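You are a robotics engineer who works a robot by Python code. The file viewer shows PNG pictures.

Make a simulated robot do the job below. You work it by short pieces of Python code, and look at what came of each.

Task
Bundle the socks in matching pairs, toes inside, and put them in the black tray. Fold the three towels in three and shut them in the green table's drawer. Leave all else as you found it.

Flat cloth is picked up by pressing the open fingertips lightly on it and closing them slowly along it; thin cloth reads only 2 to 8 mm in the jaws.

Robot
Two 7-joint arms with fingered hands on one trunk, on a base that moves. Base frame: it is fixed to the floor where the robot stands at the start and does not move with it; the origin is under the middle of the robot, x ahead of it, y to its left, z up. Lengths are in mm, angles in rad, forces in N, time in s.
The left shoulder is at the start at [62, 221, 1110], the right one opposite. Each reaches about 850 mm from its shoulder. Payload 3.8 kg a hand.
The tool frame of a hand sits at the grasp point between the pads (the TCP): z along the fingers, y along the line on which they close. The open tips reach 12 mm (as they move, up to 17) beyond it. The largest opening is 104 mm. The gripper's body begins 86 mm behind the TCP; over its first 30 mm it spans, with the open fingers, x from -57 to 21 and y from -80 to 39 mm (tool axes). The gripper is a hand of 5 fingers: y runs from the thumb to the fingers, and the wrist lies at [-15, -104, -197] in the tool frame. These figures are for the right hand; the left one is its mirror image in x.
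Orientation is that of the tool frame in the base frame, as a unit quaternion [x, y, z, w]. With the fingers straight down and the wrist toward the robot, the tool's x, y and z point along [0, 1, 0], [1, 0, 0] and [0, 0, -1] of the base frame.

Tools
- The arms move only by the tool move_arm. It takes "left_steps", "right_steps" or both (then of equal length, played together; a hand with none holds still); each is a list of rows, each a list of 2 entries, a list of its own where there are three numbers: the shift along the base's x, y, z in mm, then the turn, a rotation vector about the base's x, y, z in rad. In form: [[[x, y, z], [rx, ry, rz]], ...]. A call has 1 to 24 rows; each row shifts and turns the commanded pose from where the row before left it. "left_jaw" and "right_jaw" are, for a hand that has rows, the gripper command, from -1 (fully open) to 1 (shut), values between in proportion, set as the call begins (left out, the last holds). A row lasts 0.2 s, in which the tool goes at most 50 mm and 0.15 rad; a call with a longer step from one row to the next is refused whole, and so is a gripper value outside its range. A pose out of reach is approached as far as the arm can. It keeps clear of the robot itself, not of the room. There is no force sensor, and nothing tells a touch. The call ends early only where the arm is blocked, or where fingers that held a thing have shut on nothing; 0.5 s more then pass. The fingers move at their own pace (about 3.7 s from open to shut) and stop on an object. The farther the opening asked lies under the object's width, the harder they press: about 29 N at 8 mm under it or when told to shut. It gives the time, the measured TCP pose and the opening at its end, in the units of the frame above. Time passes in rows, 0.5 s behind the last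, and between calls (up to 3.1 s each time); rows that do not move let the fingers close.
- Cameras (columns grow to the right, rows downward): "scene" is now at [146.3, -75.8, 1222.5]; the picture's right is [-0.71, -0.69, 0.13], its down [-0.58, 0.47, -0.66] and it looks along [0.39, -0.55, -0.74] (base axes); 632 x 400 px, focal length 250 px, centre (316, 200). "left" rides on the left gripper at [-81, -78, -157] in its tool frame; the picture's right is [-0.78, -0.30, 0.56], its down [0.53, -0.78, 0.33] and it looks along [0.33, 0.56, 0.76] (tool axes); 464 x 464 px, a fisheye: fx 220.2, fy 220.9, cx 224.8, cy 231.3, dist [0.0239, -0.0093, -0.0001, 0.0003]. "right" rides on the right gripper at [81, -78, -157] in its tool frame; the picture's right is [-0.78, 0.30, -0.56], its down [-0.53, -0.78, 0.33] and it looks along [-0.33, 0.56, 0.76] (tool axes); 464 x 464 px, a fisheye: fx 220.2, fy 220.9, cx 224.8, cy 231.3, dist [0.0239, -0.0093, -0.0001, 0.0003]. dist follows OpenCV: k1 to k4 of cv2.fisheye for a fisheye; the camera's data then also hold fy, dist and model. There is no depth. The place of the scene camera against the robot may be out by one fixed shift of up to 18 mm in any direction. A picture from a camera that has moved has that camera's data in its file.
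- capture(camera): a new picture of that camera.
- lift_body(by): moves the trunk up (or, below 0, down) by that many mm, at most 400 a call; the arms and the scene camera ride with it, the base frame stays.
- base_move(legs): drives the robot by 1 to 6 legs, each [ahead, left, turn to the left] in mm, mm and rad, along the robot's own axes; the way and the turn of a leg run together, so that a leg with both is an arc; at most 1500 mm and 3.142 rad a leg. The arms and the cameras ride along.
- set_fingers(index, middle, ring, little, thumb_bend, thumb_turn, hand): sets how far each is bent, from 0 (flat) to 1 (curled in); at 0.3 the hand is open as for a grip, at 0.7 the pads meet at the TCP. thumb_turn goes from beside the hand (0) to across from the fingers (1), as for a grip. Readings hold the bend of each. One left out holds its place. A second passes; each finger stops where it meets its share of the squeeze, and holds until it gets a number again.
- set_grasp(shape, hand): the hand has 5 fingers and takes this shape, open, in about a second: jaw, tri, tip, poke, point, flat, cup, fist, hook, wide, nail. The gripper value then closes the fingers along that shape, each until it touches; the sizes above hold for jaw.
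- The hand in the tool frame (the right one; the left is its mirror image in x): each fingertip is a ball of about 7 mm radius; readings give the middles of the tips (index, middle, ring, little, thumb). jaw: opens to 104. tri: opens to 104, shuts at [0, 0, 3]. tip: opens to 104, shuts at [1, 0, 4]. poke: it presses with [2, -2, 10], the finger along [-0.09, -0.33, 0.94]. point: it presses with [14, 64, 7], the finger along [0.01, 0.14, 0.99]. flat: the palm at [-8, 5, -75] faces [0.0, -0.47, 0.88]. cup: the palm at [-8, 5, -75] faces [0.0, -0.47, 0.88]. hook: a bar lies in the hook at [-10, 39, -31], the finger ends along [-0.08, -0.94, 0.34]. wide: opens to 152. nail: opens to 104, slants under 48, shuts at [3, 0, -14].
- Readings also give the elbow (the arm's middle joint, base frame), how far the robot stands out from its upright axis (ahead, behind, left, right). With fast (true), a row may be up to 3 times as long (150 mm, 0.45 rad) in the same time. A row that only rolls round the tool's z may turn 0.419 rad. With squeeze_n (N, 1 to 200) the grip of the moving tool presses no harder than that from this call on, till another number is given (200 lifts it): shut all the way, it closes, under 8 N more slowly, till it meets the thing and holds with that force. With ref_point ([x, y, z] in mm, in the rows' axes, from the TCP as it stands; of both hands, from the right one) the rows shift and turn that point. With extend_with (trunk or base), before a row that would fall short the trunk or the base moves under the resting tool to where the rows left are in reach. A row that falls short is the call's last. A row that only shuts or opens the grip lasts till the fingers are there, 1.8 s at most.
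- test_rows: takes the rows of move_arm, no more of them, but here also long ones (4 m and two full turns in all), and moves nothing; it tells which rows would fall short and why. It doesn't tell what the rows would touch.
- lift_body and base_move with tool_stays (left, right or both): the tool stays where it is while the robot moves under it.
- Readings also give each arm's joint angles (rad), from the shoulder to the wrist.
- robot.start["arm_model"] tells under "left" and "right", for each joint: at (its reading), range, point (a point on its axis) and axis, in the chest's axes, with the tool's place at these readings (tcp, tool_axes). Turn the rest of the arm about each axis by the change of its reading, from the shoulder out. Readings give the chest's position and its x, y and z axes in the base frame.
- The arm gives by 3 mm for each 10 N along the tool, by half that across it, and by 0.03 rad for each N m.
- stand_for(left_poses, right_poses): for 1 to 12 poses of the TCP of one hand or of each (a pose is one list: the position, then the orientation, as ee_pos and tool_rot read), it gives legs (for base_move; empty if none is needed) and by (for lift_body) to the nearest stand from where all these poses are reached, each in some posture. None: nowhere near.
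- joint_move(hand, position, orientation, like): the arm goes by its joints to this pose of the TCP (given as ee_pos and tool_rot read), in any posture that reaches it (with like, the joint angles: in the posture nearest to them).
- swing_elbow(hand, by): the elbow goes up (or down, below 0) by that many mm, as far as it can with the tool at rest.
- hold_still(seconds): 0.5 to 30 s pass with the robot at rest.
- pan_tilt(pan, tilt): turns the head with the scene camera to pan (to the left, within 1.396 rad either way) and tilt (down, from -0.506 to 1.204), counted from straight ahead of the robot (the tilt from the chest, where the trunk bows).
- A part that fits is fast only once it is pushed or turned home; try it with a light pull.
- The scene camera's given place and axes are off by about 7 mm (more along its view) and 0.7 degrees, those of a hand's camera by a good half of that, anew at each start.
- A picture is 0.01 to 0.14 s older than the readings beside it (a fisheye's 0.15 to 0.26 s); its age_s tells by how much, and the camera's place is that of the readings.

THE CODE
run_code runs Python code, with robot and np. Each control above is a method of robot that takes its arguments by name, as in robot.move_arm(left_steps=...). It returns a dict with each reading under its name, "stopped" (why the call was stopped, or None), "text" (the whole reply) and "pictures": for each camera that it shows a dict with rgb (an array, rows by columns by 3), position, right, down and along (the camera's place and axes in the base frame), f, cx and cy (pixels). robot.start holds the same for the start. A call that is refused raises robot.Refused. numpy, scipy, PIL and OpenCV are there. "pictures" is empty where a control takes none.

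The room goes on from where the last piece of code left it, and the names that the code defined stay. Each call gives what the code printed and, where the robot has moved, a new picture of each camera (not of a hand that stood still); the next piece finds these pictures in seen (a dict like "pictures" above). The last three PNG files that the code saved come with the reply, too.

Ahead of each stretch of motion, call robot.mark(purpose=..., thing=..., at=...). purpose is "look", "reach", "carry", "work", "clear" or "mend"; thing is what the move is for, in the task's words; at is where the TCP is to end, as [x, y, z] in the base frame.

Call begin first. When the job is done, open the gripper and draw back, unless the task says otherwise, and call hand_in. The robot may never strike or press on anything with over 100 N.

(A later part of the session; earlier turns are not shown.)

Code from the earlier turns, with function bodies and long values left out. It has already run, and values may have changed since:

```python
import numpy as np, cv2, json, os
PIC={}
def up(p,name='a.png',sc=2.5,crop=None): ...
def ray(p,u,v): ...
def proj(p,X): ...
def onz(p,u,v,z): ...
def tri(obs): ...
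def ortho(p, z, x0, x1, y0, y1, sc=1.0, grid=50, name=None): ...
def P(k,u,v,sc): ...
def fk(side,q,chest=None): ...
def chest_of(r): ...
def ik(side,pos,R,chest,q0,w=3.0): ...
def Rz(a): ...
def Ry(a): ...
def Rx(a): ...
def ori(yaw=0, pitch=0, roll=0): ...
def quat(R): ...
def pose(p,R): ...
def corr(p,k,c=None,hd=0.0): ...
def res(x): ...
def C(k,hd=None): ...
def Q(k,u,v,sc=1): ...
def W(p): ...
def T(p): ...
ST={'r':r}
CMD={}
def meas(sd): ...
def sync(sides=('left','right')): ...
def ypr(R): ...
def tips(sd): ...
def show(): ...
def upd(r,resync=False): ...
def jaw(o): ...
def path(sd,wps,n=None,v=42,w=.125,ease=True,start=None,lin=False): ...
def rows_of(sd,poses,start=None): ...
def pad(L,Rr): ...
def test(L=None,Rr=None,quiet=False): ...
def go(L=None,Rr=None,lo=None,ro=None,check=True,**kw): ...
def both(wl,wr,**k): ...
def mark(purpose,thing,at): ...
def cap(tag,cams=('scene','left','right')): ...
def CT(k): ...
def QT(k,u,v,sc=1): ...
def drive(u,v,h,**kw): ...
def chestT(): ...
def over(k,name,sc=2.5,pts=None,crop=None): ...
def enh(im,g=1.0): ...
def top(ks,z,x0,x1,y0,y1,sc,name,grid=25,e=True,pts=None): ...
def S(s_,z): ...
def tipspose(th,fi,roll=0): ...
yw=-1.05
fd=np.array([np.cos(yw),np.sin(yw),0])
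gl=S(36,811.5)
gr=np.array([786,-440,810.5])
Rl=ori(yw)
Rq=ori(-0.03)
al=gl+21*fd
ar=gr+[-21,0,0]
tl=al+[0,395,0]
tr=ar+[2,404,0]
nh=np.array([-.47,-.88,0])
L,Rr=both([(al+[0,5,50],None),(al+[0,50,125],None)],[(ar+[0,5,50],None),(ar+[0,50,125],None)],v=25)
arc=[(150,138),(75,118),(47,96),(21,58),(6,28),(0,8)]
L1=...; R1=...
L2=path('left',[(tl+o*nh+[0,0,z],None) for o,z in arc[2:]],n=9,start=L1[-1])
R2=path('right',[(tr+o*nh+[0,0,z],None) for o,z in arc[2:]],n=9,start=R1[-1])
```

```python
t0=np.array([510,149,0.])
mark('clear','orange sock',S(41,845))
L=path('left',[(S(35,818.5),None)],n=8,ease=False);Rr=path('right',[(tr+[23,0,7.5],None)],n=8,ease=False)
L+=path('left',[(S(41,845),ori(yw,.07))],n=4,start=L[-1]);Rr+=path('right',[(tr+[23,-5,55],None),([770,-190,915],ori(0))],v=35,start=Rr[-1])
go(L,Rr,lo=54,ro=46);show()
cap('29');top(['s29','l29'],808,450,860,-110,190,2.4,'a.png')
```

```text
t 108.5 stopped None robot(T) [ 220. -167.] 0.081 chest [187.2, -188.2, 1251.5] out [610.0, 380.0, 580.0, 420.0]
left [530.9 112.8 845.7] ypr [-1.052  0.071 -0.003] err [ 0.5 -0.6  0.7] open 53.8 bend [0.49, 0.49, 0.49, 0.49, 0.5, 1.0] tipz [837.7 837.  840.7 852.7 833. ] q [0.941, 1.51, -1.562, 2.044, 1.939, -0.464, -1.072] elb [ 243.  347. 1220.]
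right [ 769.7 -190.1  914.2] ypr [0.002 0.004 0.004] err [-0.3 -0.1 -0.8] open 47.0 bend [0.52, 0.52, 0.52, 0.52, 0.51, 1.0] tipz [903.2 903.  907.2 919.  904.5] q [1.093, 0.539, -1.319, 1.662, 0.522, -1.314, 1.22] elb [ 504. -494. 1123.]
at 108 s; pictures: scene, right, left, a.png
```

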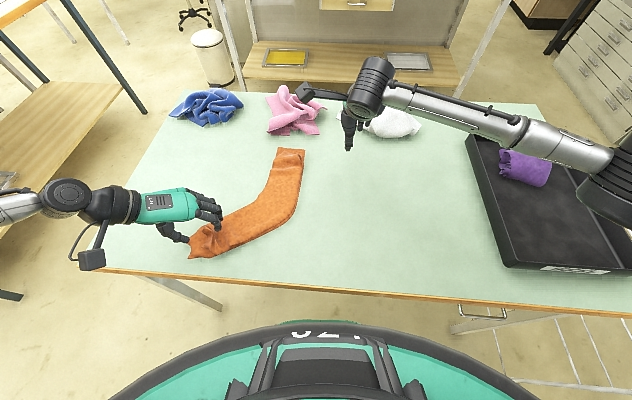

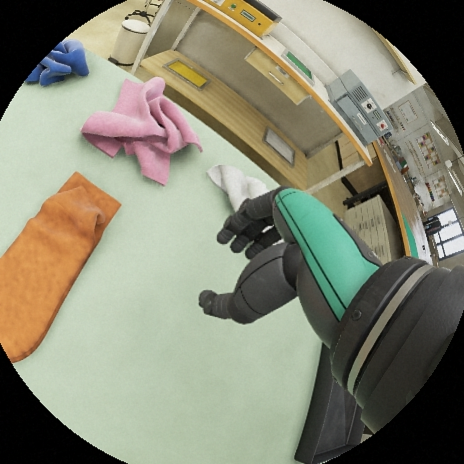

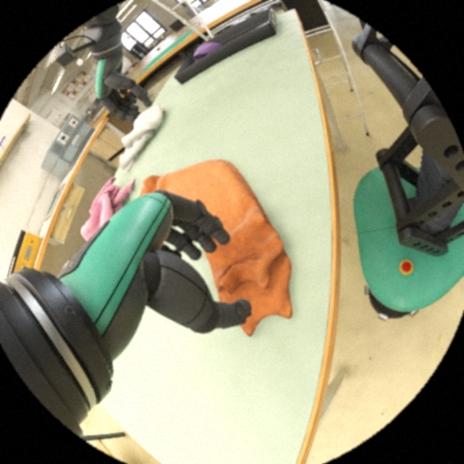

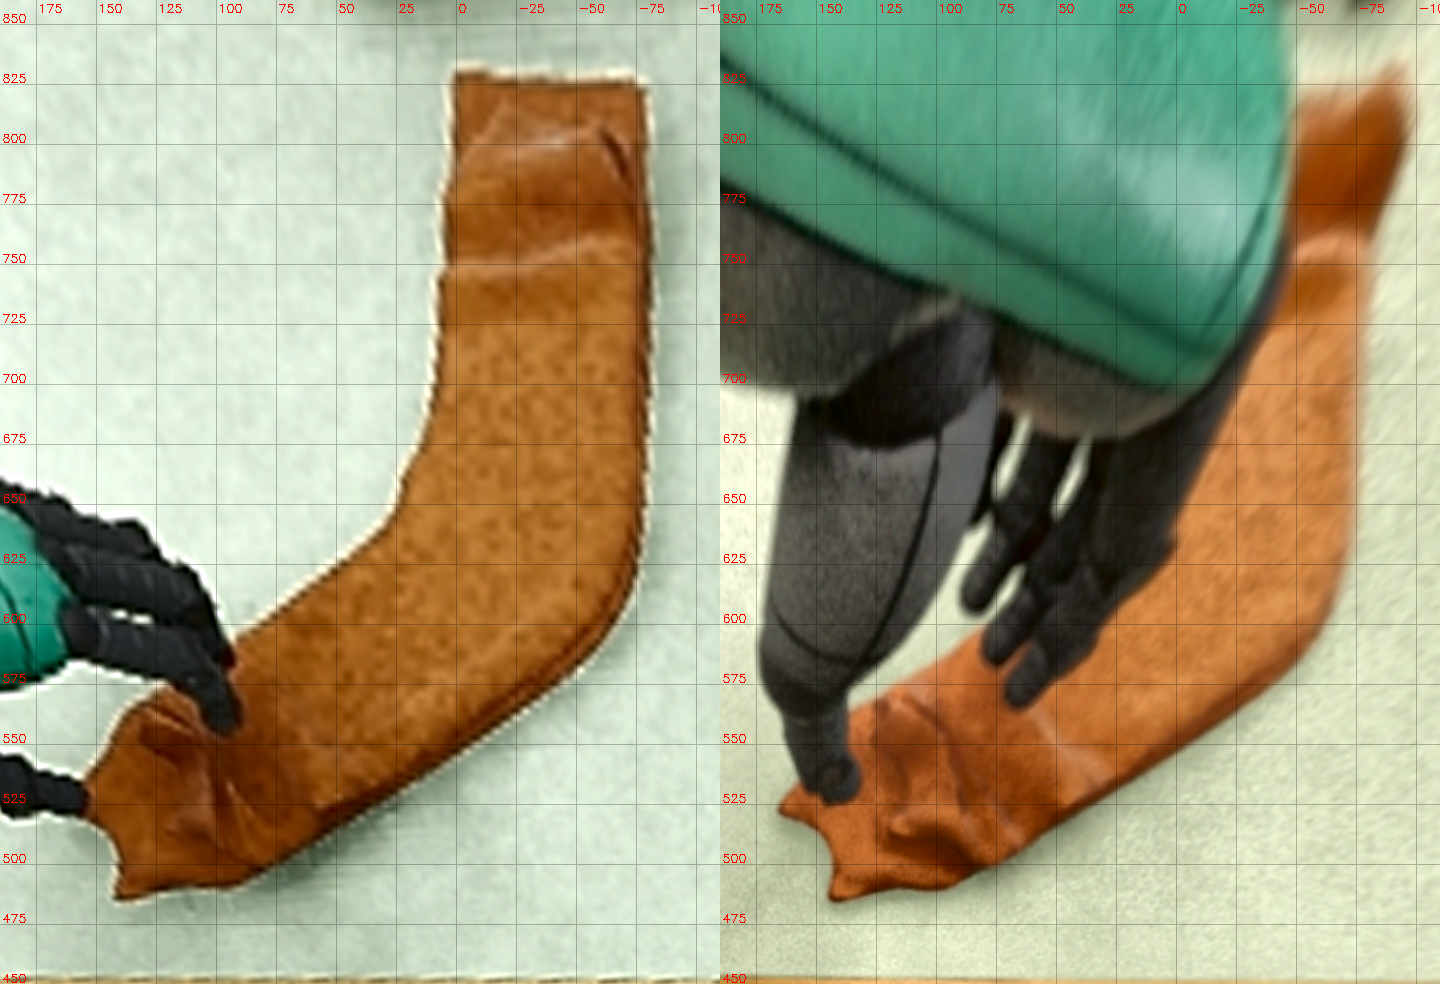

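```python
t0=np.array([511,144,0.])
mark('reach','orange socks, toes',S(42,814.5))
L=path('left',[(S(42,814.5),ori(yw,.07))],n=4)
go(L);show()
L=path('left',[(S(68,815),ori(yw,.05))],n=10,ease=False);L+=[L[-1]]
go(L,lo=0);print(ST['r']['left_fingertips'])
cap('30',('left',));over('l30','a.png',3,crop=(130,150,350,370))
mark('work','orange socks, fold toes in',S(140,836))
L=path('left',[(S(73,835),ori(yw,0)),(S(96,857),ori(yw,-.2)),(S(126,851),ori(yw,-.42)),(S(141,836),ori(yw,-.55))],v=16,w=.09)
go(L);show()
cap('31',('left',));over('l31','b.png',3,crop=(130,150,350,370))
```

```text
t 109.6 stopped None robot(T) [ 220. -167.] 0.081 chest [186.9, -188.3, 1251.5] out [610.0, 380.0, 570.0, 420.0]
left [531.8 107.7 816. ] ypr [-1.052  0.069 -0.004] err [-0.1  0.1  1.5] open 54.0 bend [0.49, 0.49, 0.49, 0.49, 0.5, 1.0] tipz [808.  807.2 810.9 822.9 803.4] q [0.895, 1.436, -1.581, 1.976, 1.943, -0.414, -1.108] elb [ 257.  343. 1205.]
right [ 769.6 -189.9  914.3] ypr [0.002 0.001 0.004] err [-0.4  0.1 -0.7] open 47.0 bend [0.52, 0.52, 0.52, 0.52, 0.51, 1.0] tipz [903.2 903.  907.2 919.1 904.7] q [1.093, 0.538, -1.319, 1.66, 0.522, -1.314, 1.218] elb [ 504. -493. 1123.]
[[-6.4, 3.7, 4.4], [10.9, 3.9, 5.8], [26.9, -0.2, 0.2], [43.4, 2.1, -12.4], [1.0, -14.8, 4.4]]
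t 115.1 stopped None robot(T) [ 220. -167.] 0.081 chest [187.5, -188.4, 1252.5] out [610.0, 380.0, 480.0, 420.0]
left [582.3  20.5 836.9] ypr [-1.052 -0.553  0.002] err [ 1.2 -1.1  0.9] open 0.0 bend [0.68, 0.7, 0.72, 0.72, 0.7, 1.0] tipz [823.1 825.  829.9 839.4 832.4] q [1.23, 0.827, -1.674, 1.848, 1.201, -1.185, -0.04] elb [ 414.  265. 1165.]
right [ 770.1 -189.9  913.9] ypr [0.002 0.001 0.004] err [ 0.1  0.1 -1.1] open 47.0 bend [0.52, 0.52, 0.52, 0.52, 0.51, 1.0] tipz [902.8 902.6 906.8 918.7 904.3] q [1.093, 0.536, -1.321, 1.658, 0.522, -1.312, 1.218] elb [ 504. -493. 1123.]
at 115 s; pictures: scene, left, a.png, b.png
```

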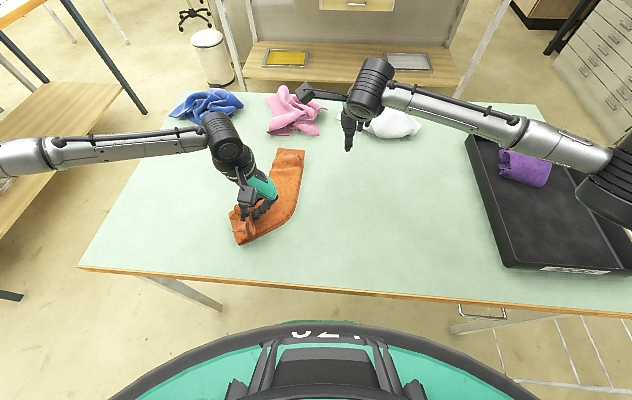

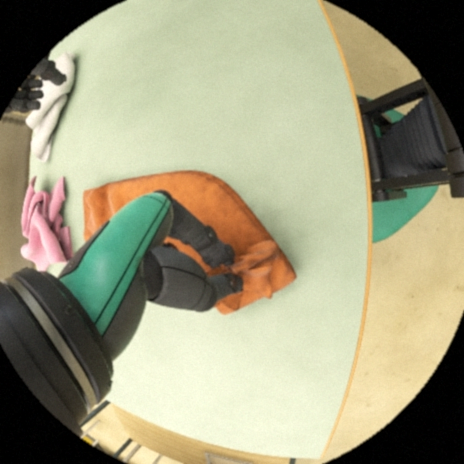

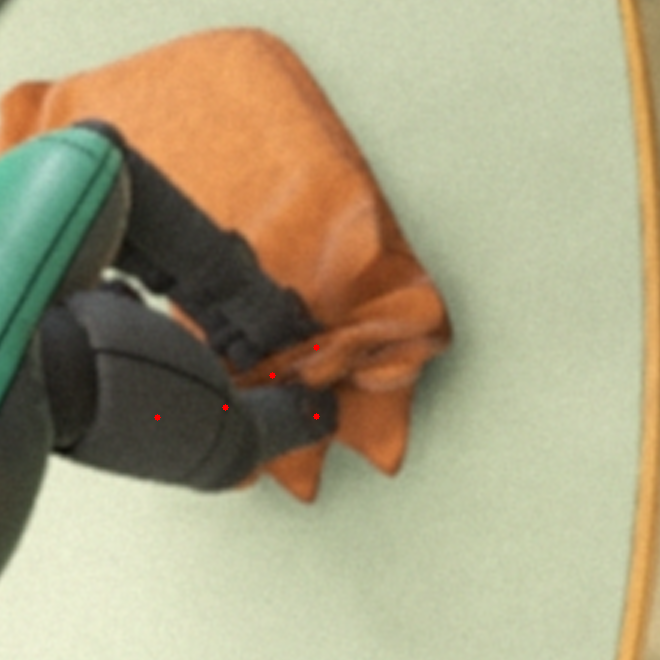

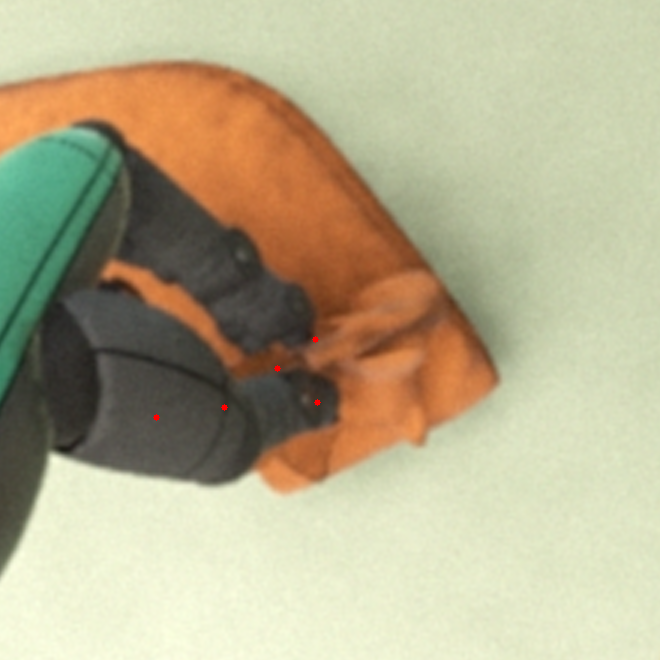

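```python
mark('clear','orange socks',S(140,890))
L=path('left',[(S(151,836),ori(yw,-.55))],n=4,ease=False)
L+=path('left',[(S(176,858),ori(yw,-.5)),(S(140,892),ori(yw,-.1))],v=16,w=.09,start=L[-1])
go(L,lo=32);show()
cap('32');over('l32','a.png',4,crop=(130,130,350,350));top(['s32','l32'],815,480,860,-110,140,2.6,'b.png')
```

```text
t 118.1 stopped None robot(T) [ 220. -167.] 0.079 chest [187.2, -188.2, 1251.2] out [610.0, 380.0, 550.0, 420.0]
left [581.6  21.8 893.2] ypr [-1.052 -0.099 -0.002] err [ 1.  -0.8  1.2] open 34.3 bend [0.58, 0.57, 0.58, 0.58, 0.56, 1.0] tipz [880.  879.7 883.7 895.1 885.3] q [1.18, 1.203, -1.559, 2.101, 1.363, -0.778, -0.255] elb [ 328.  325. 1193.]
right [ 770.1 -190.   913.8] ypr [0.002 0.001 0.004] err [ 0.1 -0.  -1.2] open 47.0 bend [0.52, 0.52, 0.52, 0.52, 0.51, 1.0] tipz [902.7 902.5 906.7 918.6 904.2] q [1.094, 0.538, -1.319, 1.658, 0.524, -1.314, 1.218] elb [ 504. -492. 1122.]
at 118 s; pictures: scene, left, a.png, b.png
```

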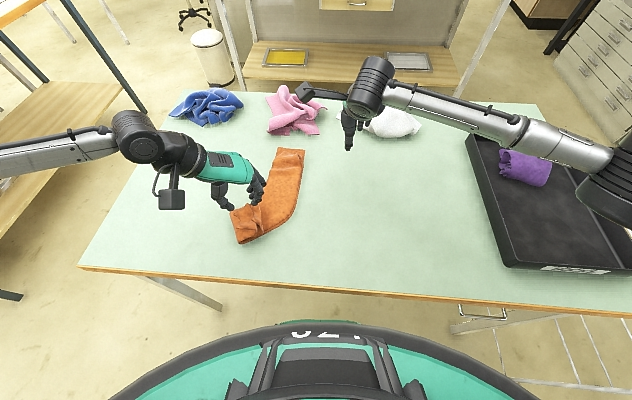

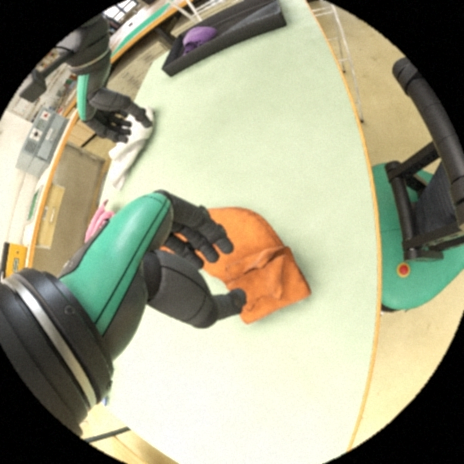

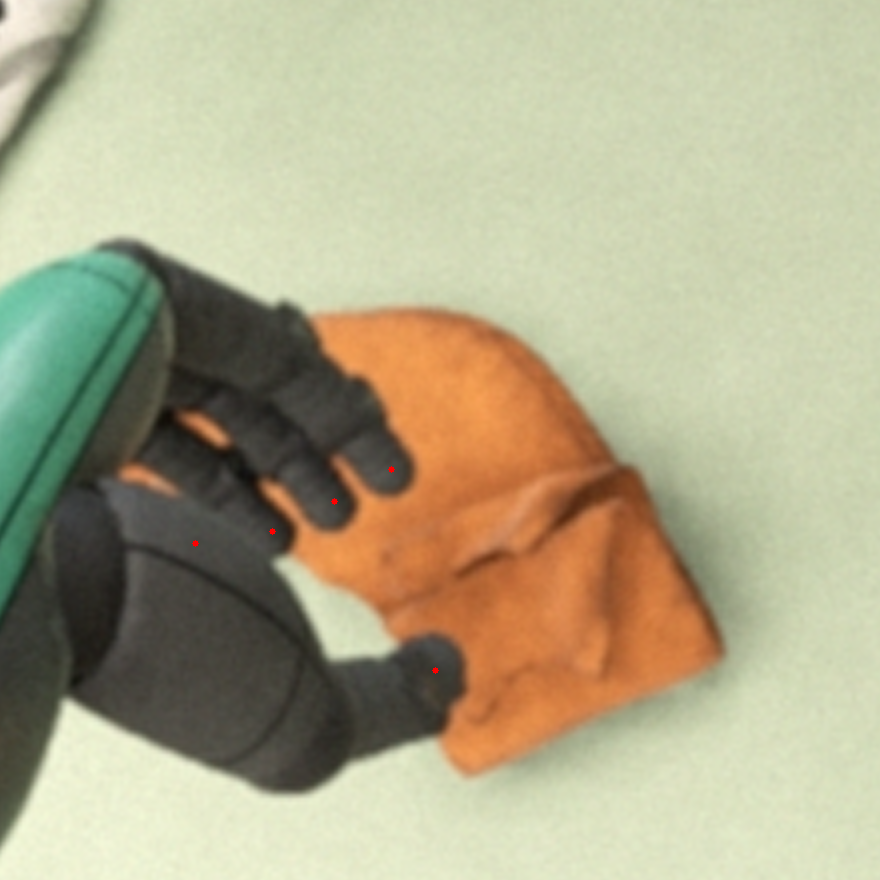

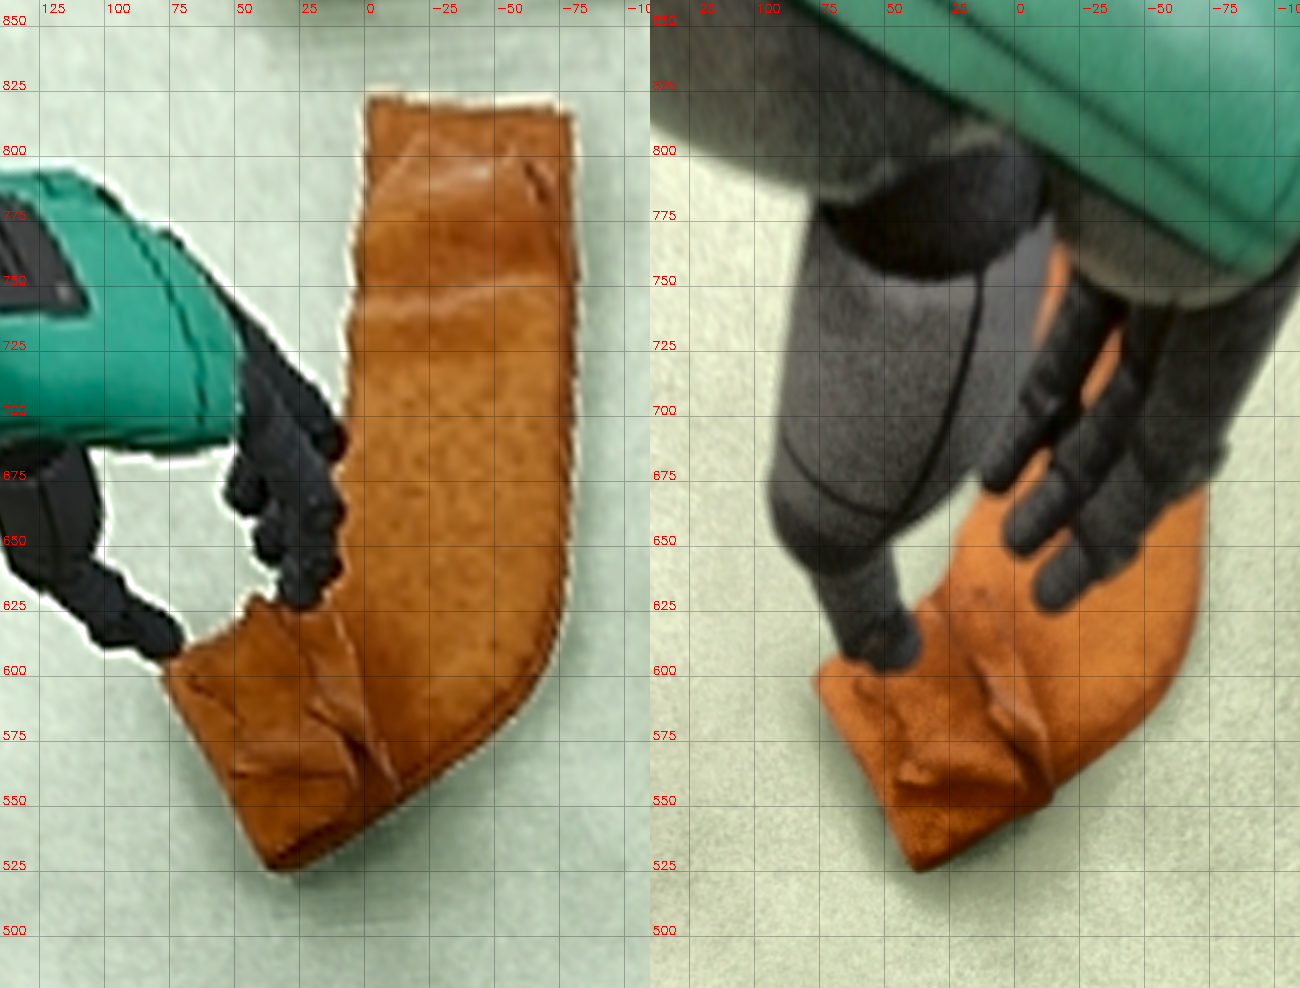

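```python
t0=np.array([562,56.5,0.])-100*fd
p,R,o=tipspose(S(86,801.5),S(138,816))
mark('reach','orange socks, packet',p)
go(path('left',[(p+[0,0,35],R),(p,R)],v=18,w=.1),lo=o);show()
L=path('left',[(S(131,820),R)],n=8,ease=False);L+=[L[-1]]
go(L,lo=0);print(ST['r']['left_fingertips'])
cap('33',('left',));over('l33','b.png',4,crop=(130,150,350,370))
```

```text
t 120.1 stopped None robot(T) [ 220. -167.] 0.081 chest [187.0, -188.2, 1251.3] out [610.0, 380.0, 560.0, 420.0]
left [568.4  46.3 820.6] ypr [-1.055  0.272  0.004] err [ 0.9 -0.6  1.5] open 41.5 bend [0.55, 0.54, 0.55, 0.55, 0.53, 1.0] tipz [816.9 816.9 821.1 833.1 804.2] q [0.768, 1.304, -1.456, 1.915, 2.271, -0.321, -1.426] elb [ 279.  333. 1172.]
right [ 770. -190.  914.] ypr [0.002 0.001 0.004] err [-0.  0. -1.] open 47.0 bend [0.52, 0.52, 0.52, 0.52, 0.51, 1.0] tipz [902.9 902.7 906.9 918.8 904.4] q [1.094, 0.538, -1.319, 1.658, 0.524, -1.314, 1.218] elb [ 503. -492. 1123.]
[[-6.7, 4.8, 5.7], [11.4, 4.1, 5.6], [28.3, 0.9, 0.0], [42.7, 2.0, -12.2], [0.8, -15.5, 4.8]]
at 123 s; pictures: scene, left, b.png
```

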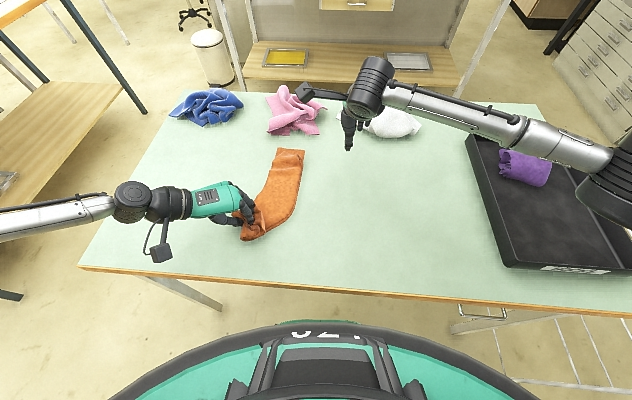

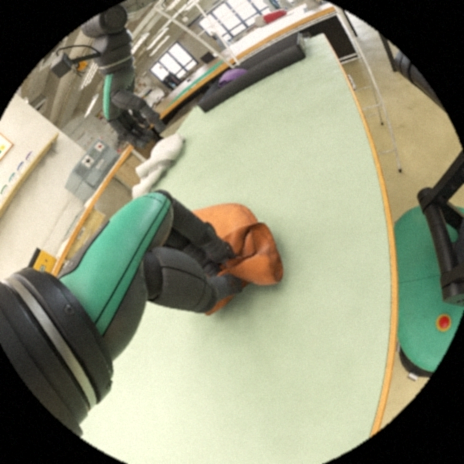

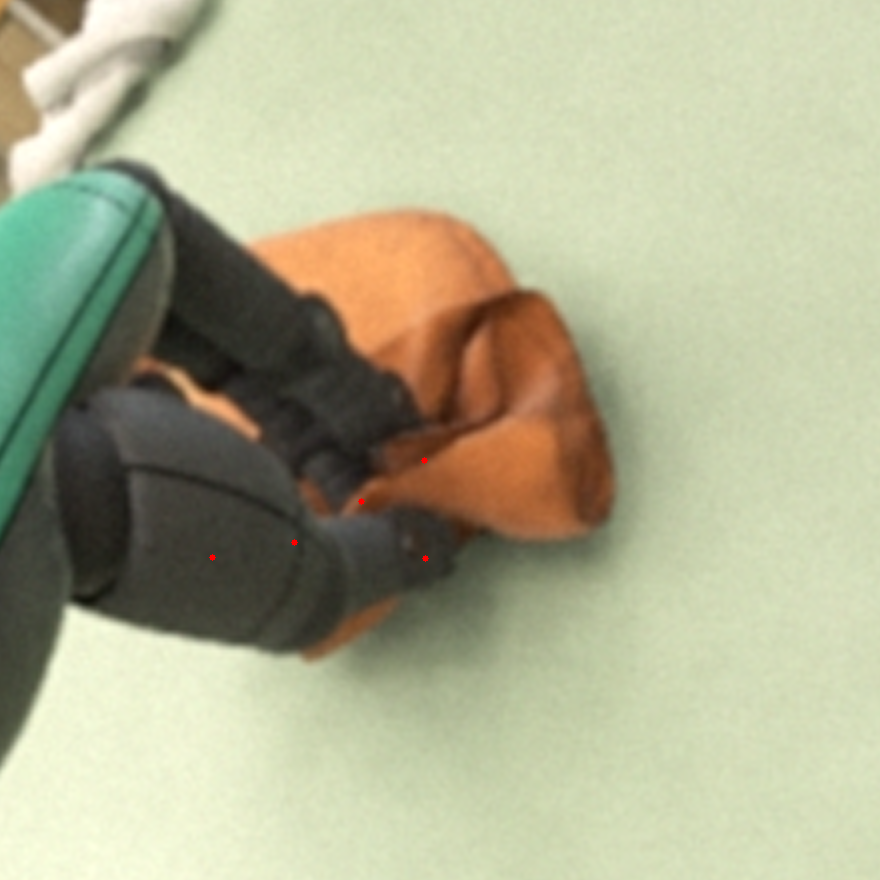

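```python
mark('work','orange socks, second turn',[684,-32,841])
L=path('left',[([585,17,846],ori(-.93,.12)),([616,-13,871],ori(-.58,-.15)),([652,-28,864],ori(-.22,-.42)),([684,-33,842],ori(-.08,-.6))],v=16,w=.11)
go(L);show()
cap('34',('left',));over('l34','c.png',3,crop=(130,130,350,350))
mark('clear','orange socks',[640,-20,905])
L=path('left',[([692,-34,841],ori(-.08,-.6))],n=4,ease=False)
L+=path('left',[([716,-35,862],ori(-.08,-.52)),([650,-22,905],ori(-.08,-.05))],v=18,w=.1,start=L[-1])
go(L,lo=32);show()
cap('35');over('l35','a.png',4,crop=(130,130,350,350));top(['s35','l35'],815,520,860,-110,90,3,'b.png')
```

```text
t 126.4 stopped None robot(T) [ 220. -167.] 0.081 chest [187.5, -188.3, 1251.5] out [610.0, 380.0, 400.0, 420.0]
left [684.5 -33.4 842.6] ypr [-0.084 -0.602 -0.004] err [ 0.5 -0.4  0.6] open 0.0 bend [0.7, 0.7, 0.72, 0.72, 0.7, 1.0] tipz [830.1 827.2 834.9 844.4 837.8] q [1.278, 0.499, -1.613, 1.342, 1.29, -1.269, 0.731] elb [ 473.  188. 1158.]
right [ 770.3 -190.   913.6] ypr [0.002 0.001 0.004] err [ 0.3 -0.  -1.4] open 47.0 bend [0.52, 0.52, 0.52, 0.52, 0.51, 1.0] tipz [902.5 902.3 906.5 918.4 904. ] q [1.093, 0.536, -1.319, 1.658, 0.522, -1.314, 1.218] elb [ 503. -492. 1123.]
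t 129.3 stopped None robot(T) [ 220. -167.] 0.079 chest [187.1, -188.1, 1251.4] out [610.0, 380.0, 500.0, 420.0]
left [650.7 -23.4 905.9] ypr [-0.08  -0.045 -0.001] err [ 0.7 -1.4  0.9] open 32.4 bend [0.58, 0.58, 0.58, 0.58, 0.58, 1.0] tipz [893.9 893.9 898.  909.7 897.6] q [1.286, 0.909, -1.656, 2.096, 0.634, -1.133, 1.262] elb [ 402.  281. 1181.]
right [ 770.1 -190.   913.7] ypr [0.002 0.001 0.004] err [ 0.1 -0.  -1.3] open 47.0 bend [0.52, 0.52, 0.52, 0.52, 0.51, 1.0] tipz [902.6 902.4 906.6 918.5 904.1] q [1.093, 0.538, -1.319, 1.658, 0.524, -1.314, 1.218] elb [ 503. -492. 1123.]
at 129 s; pictures: scene, left, c.png, a.png, b.png
```

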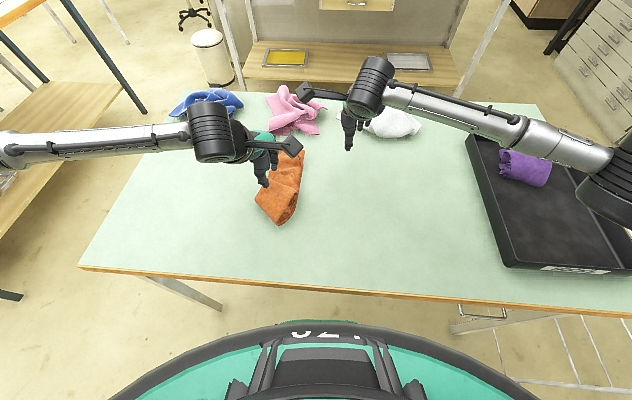

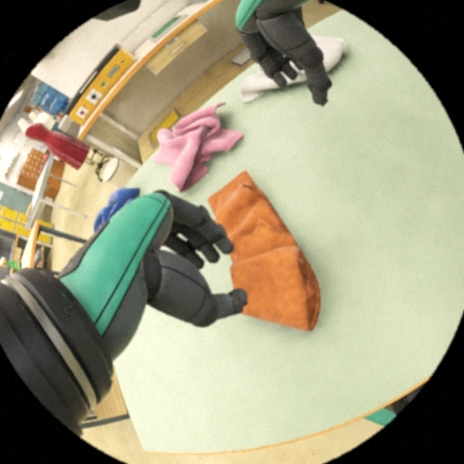

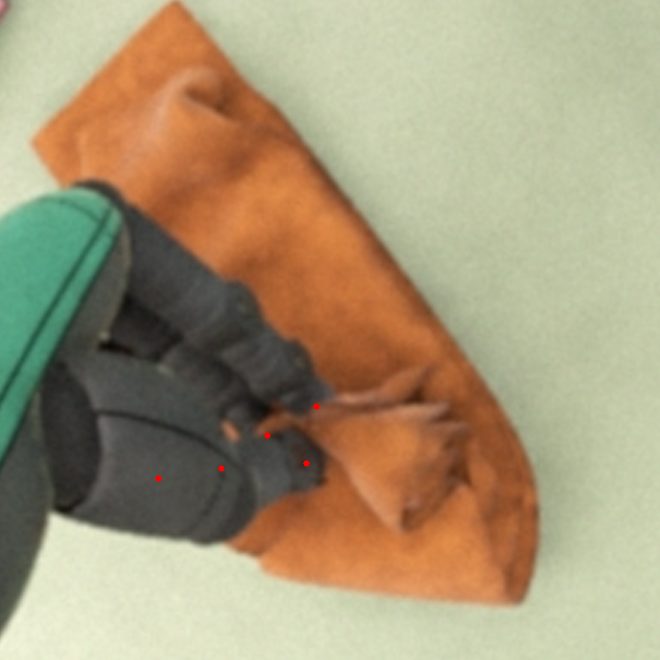

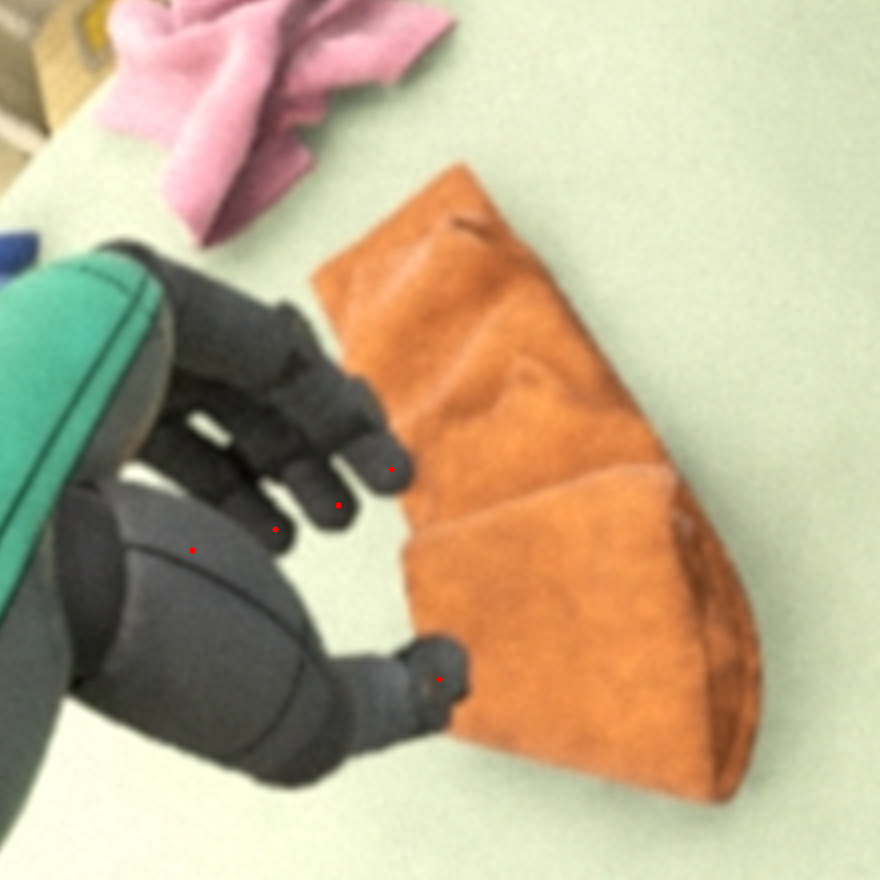

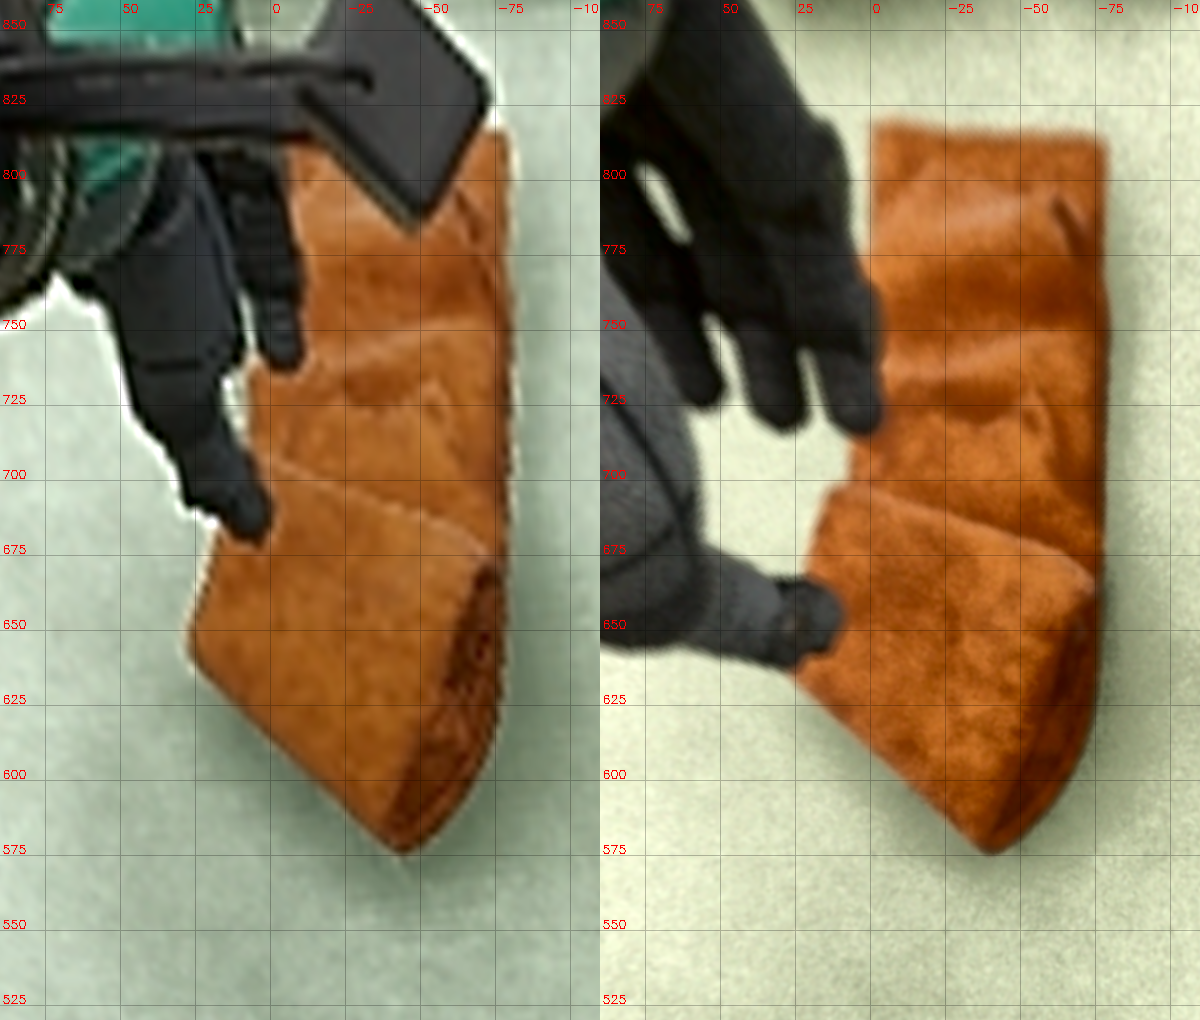

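```python
p,R,o=tipspose([574,-24,802.5],[632,-29,814])
pe=np.array([624,-28.4,817.])
flip=[([631,-29,845],ori(-.09,.12)),([646,-31,868],ori(-.09,0)),([688,-35,893],ori(-.08,-.12)),([743,-38,884],ori(-.06,-.27)),([781,-40,852],ori(-.05,-.38)),([801,-41,836],ori(-.05,-.4))]
L1=path('left',[(p+[0,0,45],R),(p,R)],v=18,w=.1)
ok=test(L1+path('left',flip+[([818,-41,862],ori(-.05,-.25))],start=(pe,R),v=18,w=.09))
if ok:
    mark('reach','orange socks, packet',p)
    go(L1,lo=o);show()
    L=path('left',[(pe,R)],n=9,ease=False);L+=[L[-1]]
    go(L,lo=0);print(ST['r']['left_fingertips']);show()
    cap('36',('left',));over('l36','b.png',4,crop=(130,150,350,370))
```

```text
test: every row is in reach
t 131.3 stopped None robot(T) [ 220. -167.] 0.081 chest [187.0, -188.2, 1251.8] out [610.0, 380.0, 510.0, 420.0]
left [603.1 -27.6 820.9] ypr [-0.085  0.196 -0.002] err [ 0.8 -1.2  2.2] open 44.4 bend [0.53, 0.53, 0.53, 0.53, 0.53, 1.0] tipz [816.1 816.2 819.4 831.8 804.3] q [1.014, 0.93, -1.819, 2.133, -0.098, -1.08, 1.648] elb [ 370.  283. 1132.]
right [ 770.  -190.2  913.6] ypr [0.002 0.001 0.004] err [-0.  -0.2 -1.4] open 47.0 bend [0.52, 0.52, 0.52, 0.52, 0.51, 1.0] tipz [902.5 902.3 906.5 918.4 904. ] q [1.093, 0.536, -1.321, 1.656, 0.522, -1.312, 1.218] elb [ 503. -492. 1123.]
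[[-6.4, 5.7, 5.0], [10.7, 8.2, 4.1], [26.8, 0.8, -0.2], [42.2, 1.6, -11.8], [0.0, -15.4, 4.8]]
t 133.8 stopped None robot(T) [ 220. -167.] 0.081 chest [186.1, -188.2, 1252.1] out [610.0, 380.0, 500.0, 420.0]
left [624.5 -30.4 822.2] ypr [-0.085  0.199 -0.001] err [ 0.5 -2.   5.2] open 0.0 bend [0.67, 0.7, 0.71, 0.72, 0.7, 1.0] tipz [811.4 812.8 815.5 827.  807.4] q [1.031, 0.897, -1.791, 2.075, -0.051, -1.051, 1.621] elb [ 378.  277. 1131.]
right [ 769.6 -190.1  914.1] ypr [0.002 0.004 0.004] err [-0.4 -0.1 -0.9] open 47.0 bend [0.52, 0.52, 0.52, 0.52, 0.51, 1.0] tipz [903.1 902.9 907.1 918.9 904.4] q [1.093, 0.536, -1.319, 1.656, 0.522, -1.312, 1.218] elb [ 503. -492. 1123.]
at 134 s; pictures: scene, left, b.png
```

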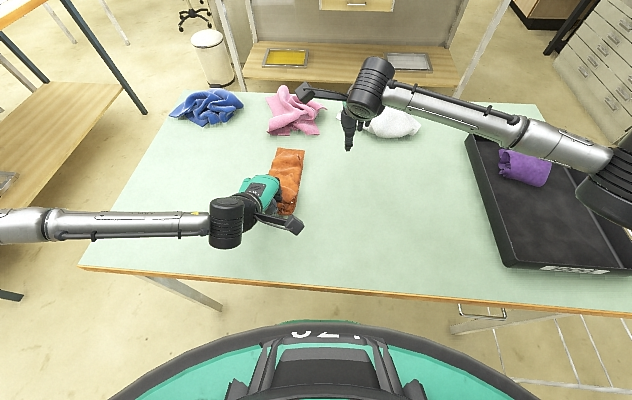

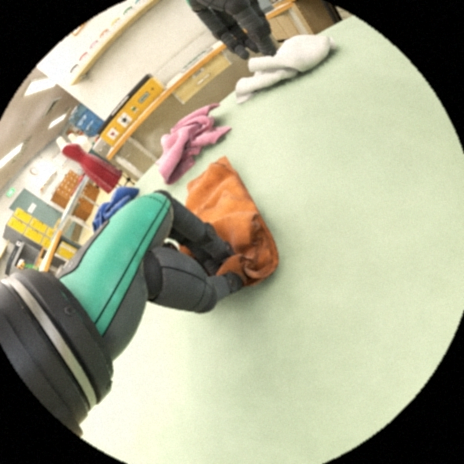

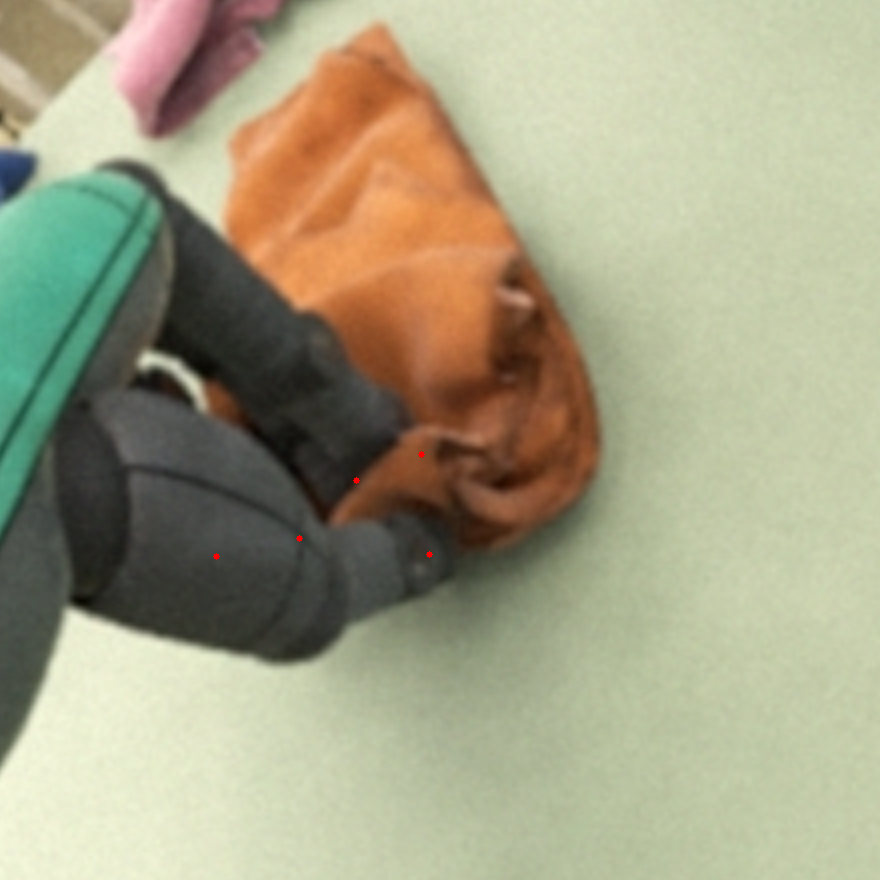

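```python
mark('work','orange socks, last turn',[772,-40,845])
L=path('left',[([630,-29,845],ori(-.09,.12)),([646,-31,868],ori(-.09,0)),([688,-35,888],ori(-.08,-.15)),([738,-38,878],ori(-.06,-.33)),([770,-40,846],ori(-.05,-.5))],v=17,w=.09)
Rr=path('right',[([760,-290,915],ori(0))],n=5)
go(L,Rr,ro=104);show()
cap('37');over('l37','a.png',4,crop=(130,130,350,350));up(PIC['s37'],'c.png',6,crop=(220,110,350,240));up(PIC['r37'],'b.png',5,crop=(0,130,200,330))
```

```text
t 137.7 stopped None robot(T) [ 220. -167.] 0.081 chest [187.3, -188.4, 1251.7] out [640.0, 380.0, 350.0, 490.0]
left [771.6 -41.7 847.2] ypr [-0.049 -0.503  0.001] err [ 1.6 -1.7  1.2] open 0.0 bend [0.67, 0.71, 0.72, 0.72, 0.69, 1.0] tipz [832.8 834.9 839.9 849.8 842.2] q [1.311, 0.276, -1.597, 0.922, 1.316, -1.183, 0.572] elb [ 498.  126. 1162.]
right [ 760.3 -289.9  914. ] ypr [0.002 0.003 0.003] err [ 0.3  0.1 -1. ] open 97.2 bend [0.3, 0.3, 0.3, 0.32, 0.33, 0.97] tipz [904.1 903.  907.3 925.8 904.3] q [1.045, 0.843, -1.285, 1.834, 0.586, -1.203, 1.15] elb [ 461. -571. 1140.]
at 139 s; pictures: scene, right, left, a.png, c.png, b.png
```

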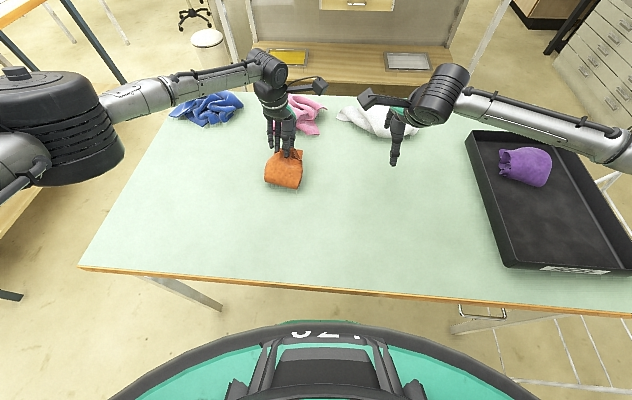

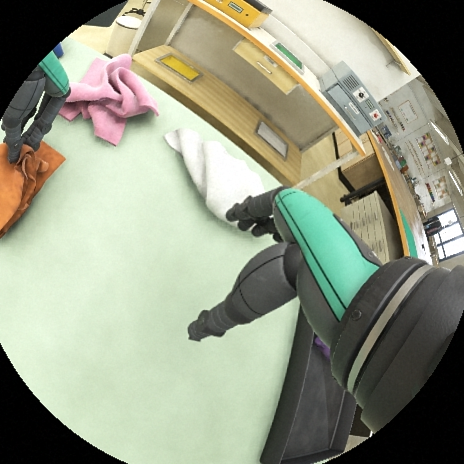

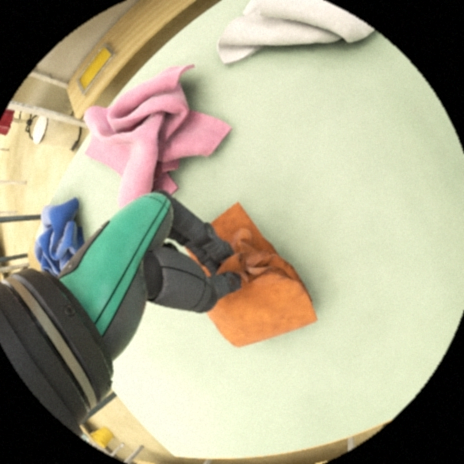

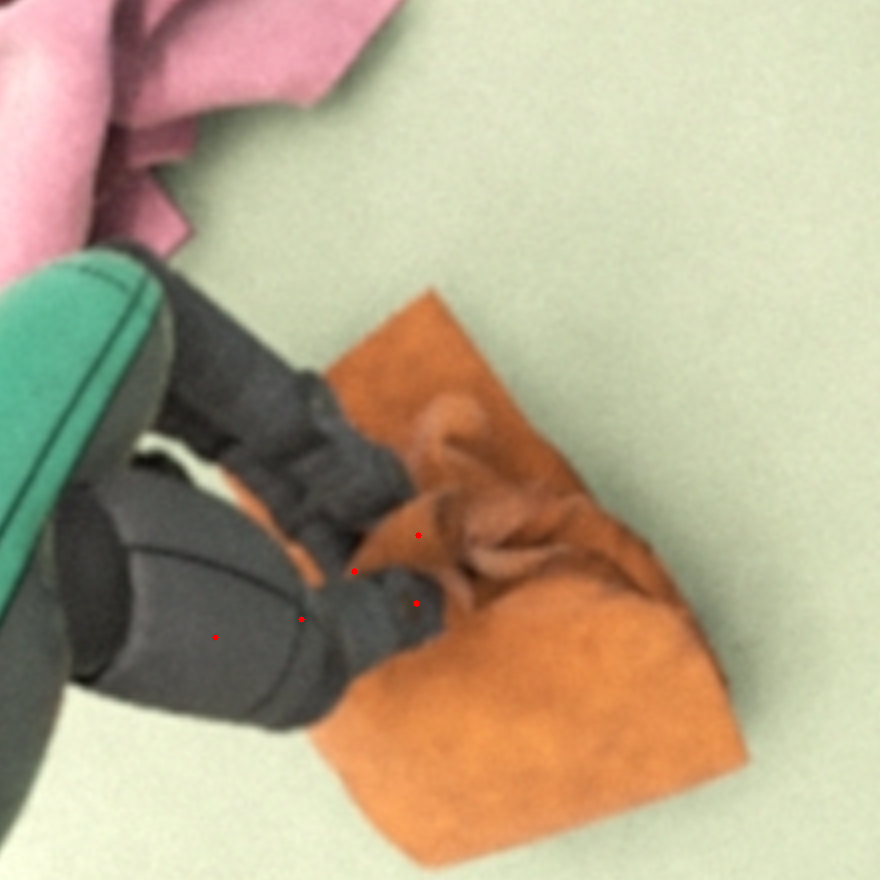

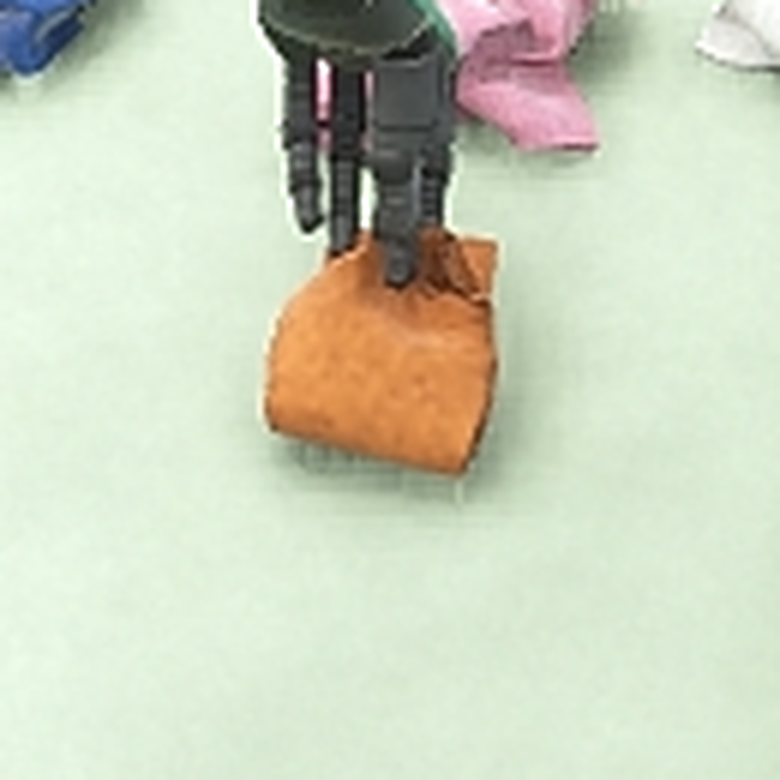

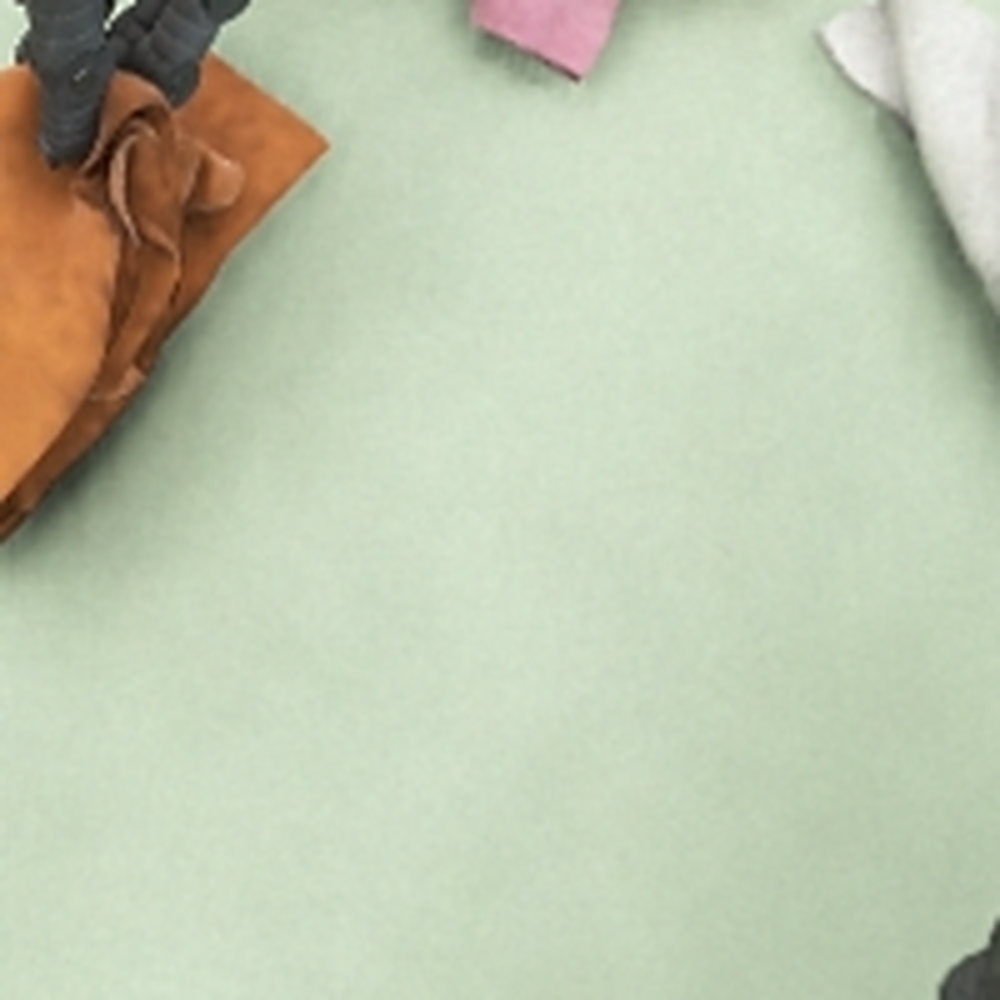

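```python
go(path('left',[([785,-46,839],ori(-.05,-.48))],n=3,ease=False))
mark('clear','orange socks',[720,160,930])
L=path('left',[([792,-46,840],ori(-.05,-.45))],n=4,ease=False)
L+=path('left',[([808,-44,866],ori(-.05,-.3)),([780,20,915],ori(-.05,0)),([720,170,940],ori(-.05,0))],v=30,w=.1,start=L[-1])
Rr=[CMD['right']]*8+path('right',[([760,-130,910],ori(-.05))],n=len(L)-8)
go(L,Rr,lo=32);show()
cap('38');top(['s38','r38'],820,640,880,-140,60,3,'c.png');up(PIC['r38'],'b.png',4,crop=(0,130,240,370))
```

```text
t 146.9 stopped None robot(T) [ 220. -167.] 0.079 chest [187.3, -188.2, 1252.4] out [620.0, 380.0, 550.0, 360.0]
left [721.6 169.  940.5] ypr [-0.051 -0.     0.003] err [ 1.6 -1.   0.5] open 32.2 bend [0.58, 0.58, 0.58, 0.58, 0.58, 1.0] tipz [929.5 930.5 933.8 946.4 931.1] q [1.419, 1.223, -1.658, 1.824, 1.012, -0.782, 0.712] elb [ 331.  328. 1223.]
right [ 760.5 -130.2  908.6] ypr [-0.051  0.    -0.003] err [ 0.5 -0.2 -1.4] open 97.2 bend [0.3, 0.3, 0.3, 0.32, 0.33, 0.97] tipz [898.5 897.5 901.9 920.5 899.1] q [1.096, 0.342, -1.344, 1.541, 0.459, -1.405, 1.311] elb [ 516. -438. 1115.]
at 149 s; pictures: scene, right, left, c.png, b.png
```

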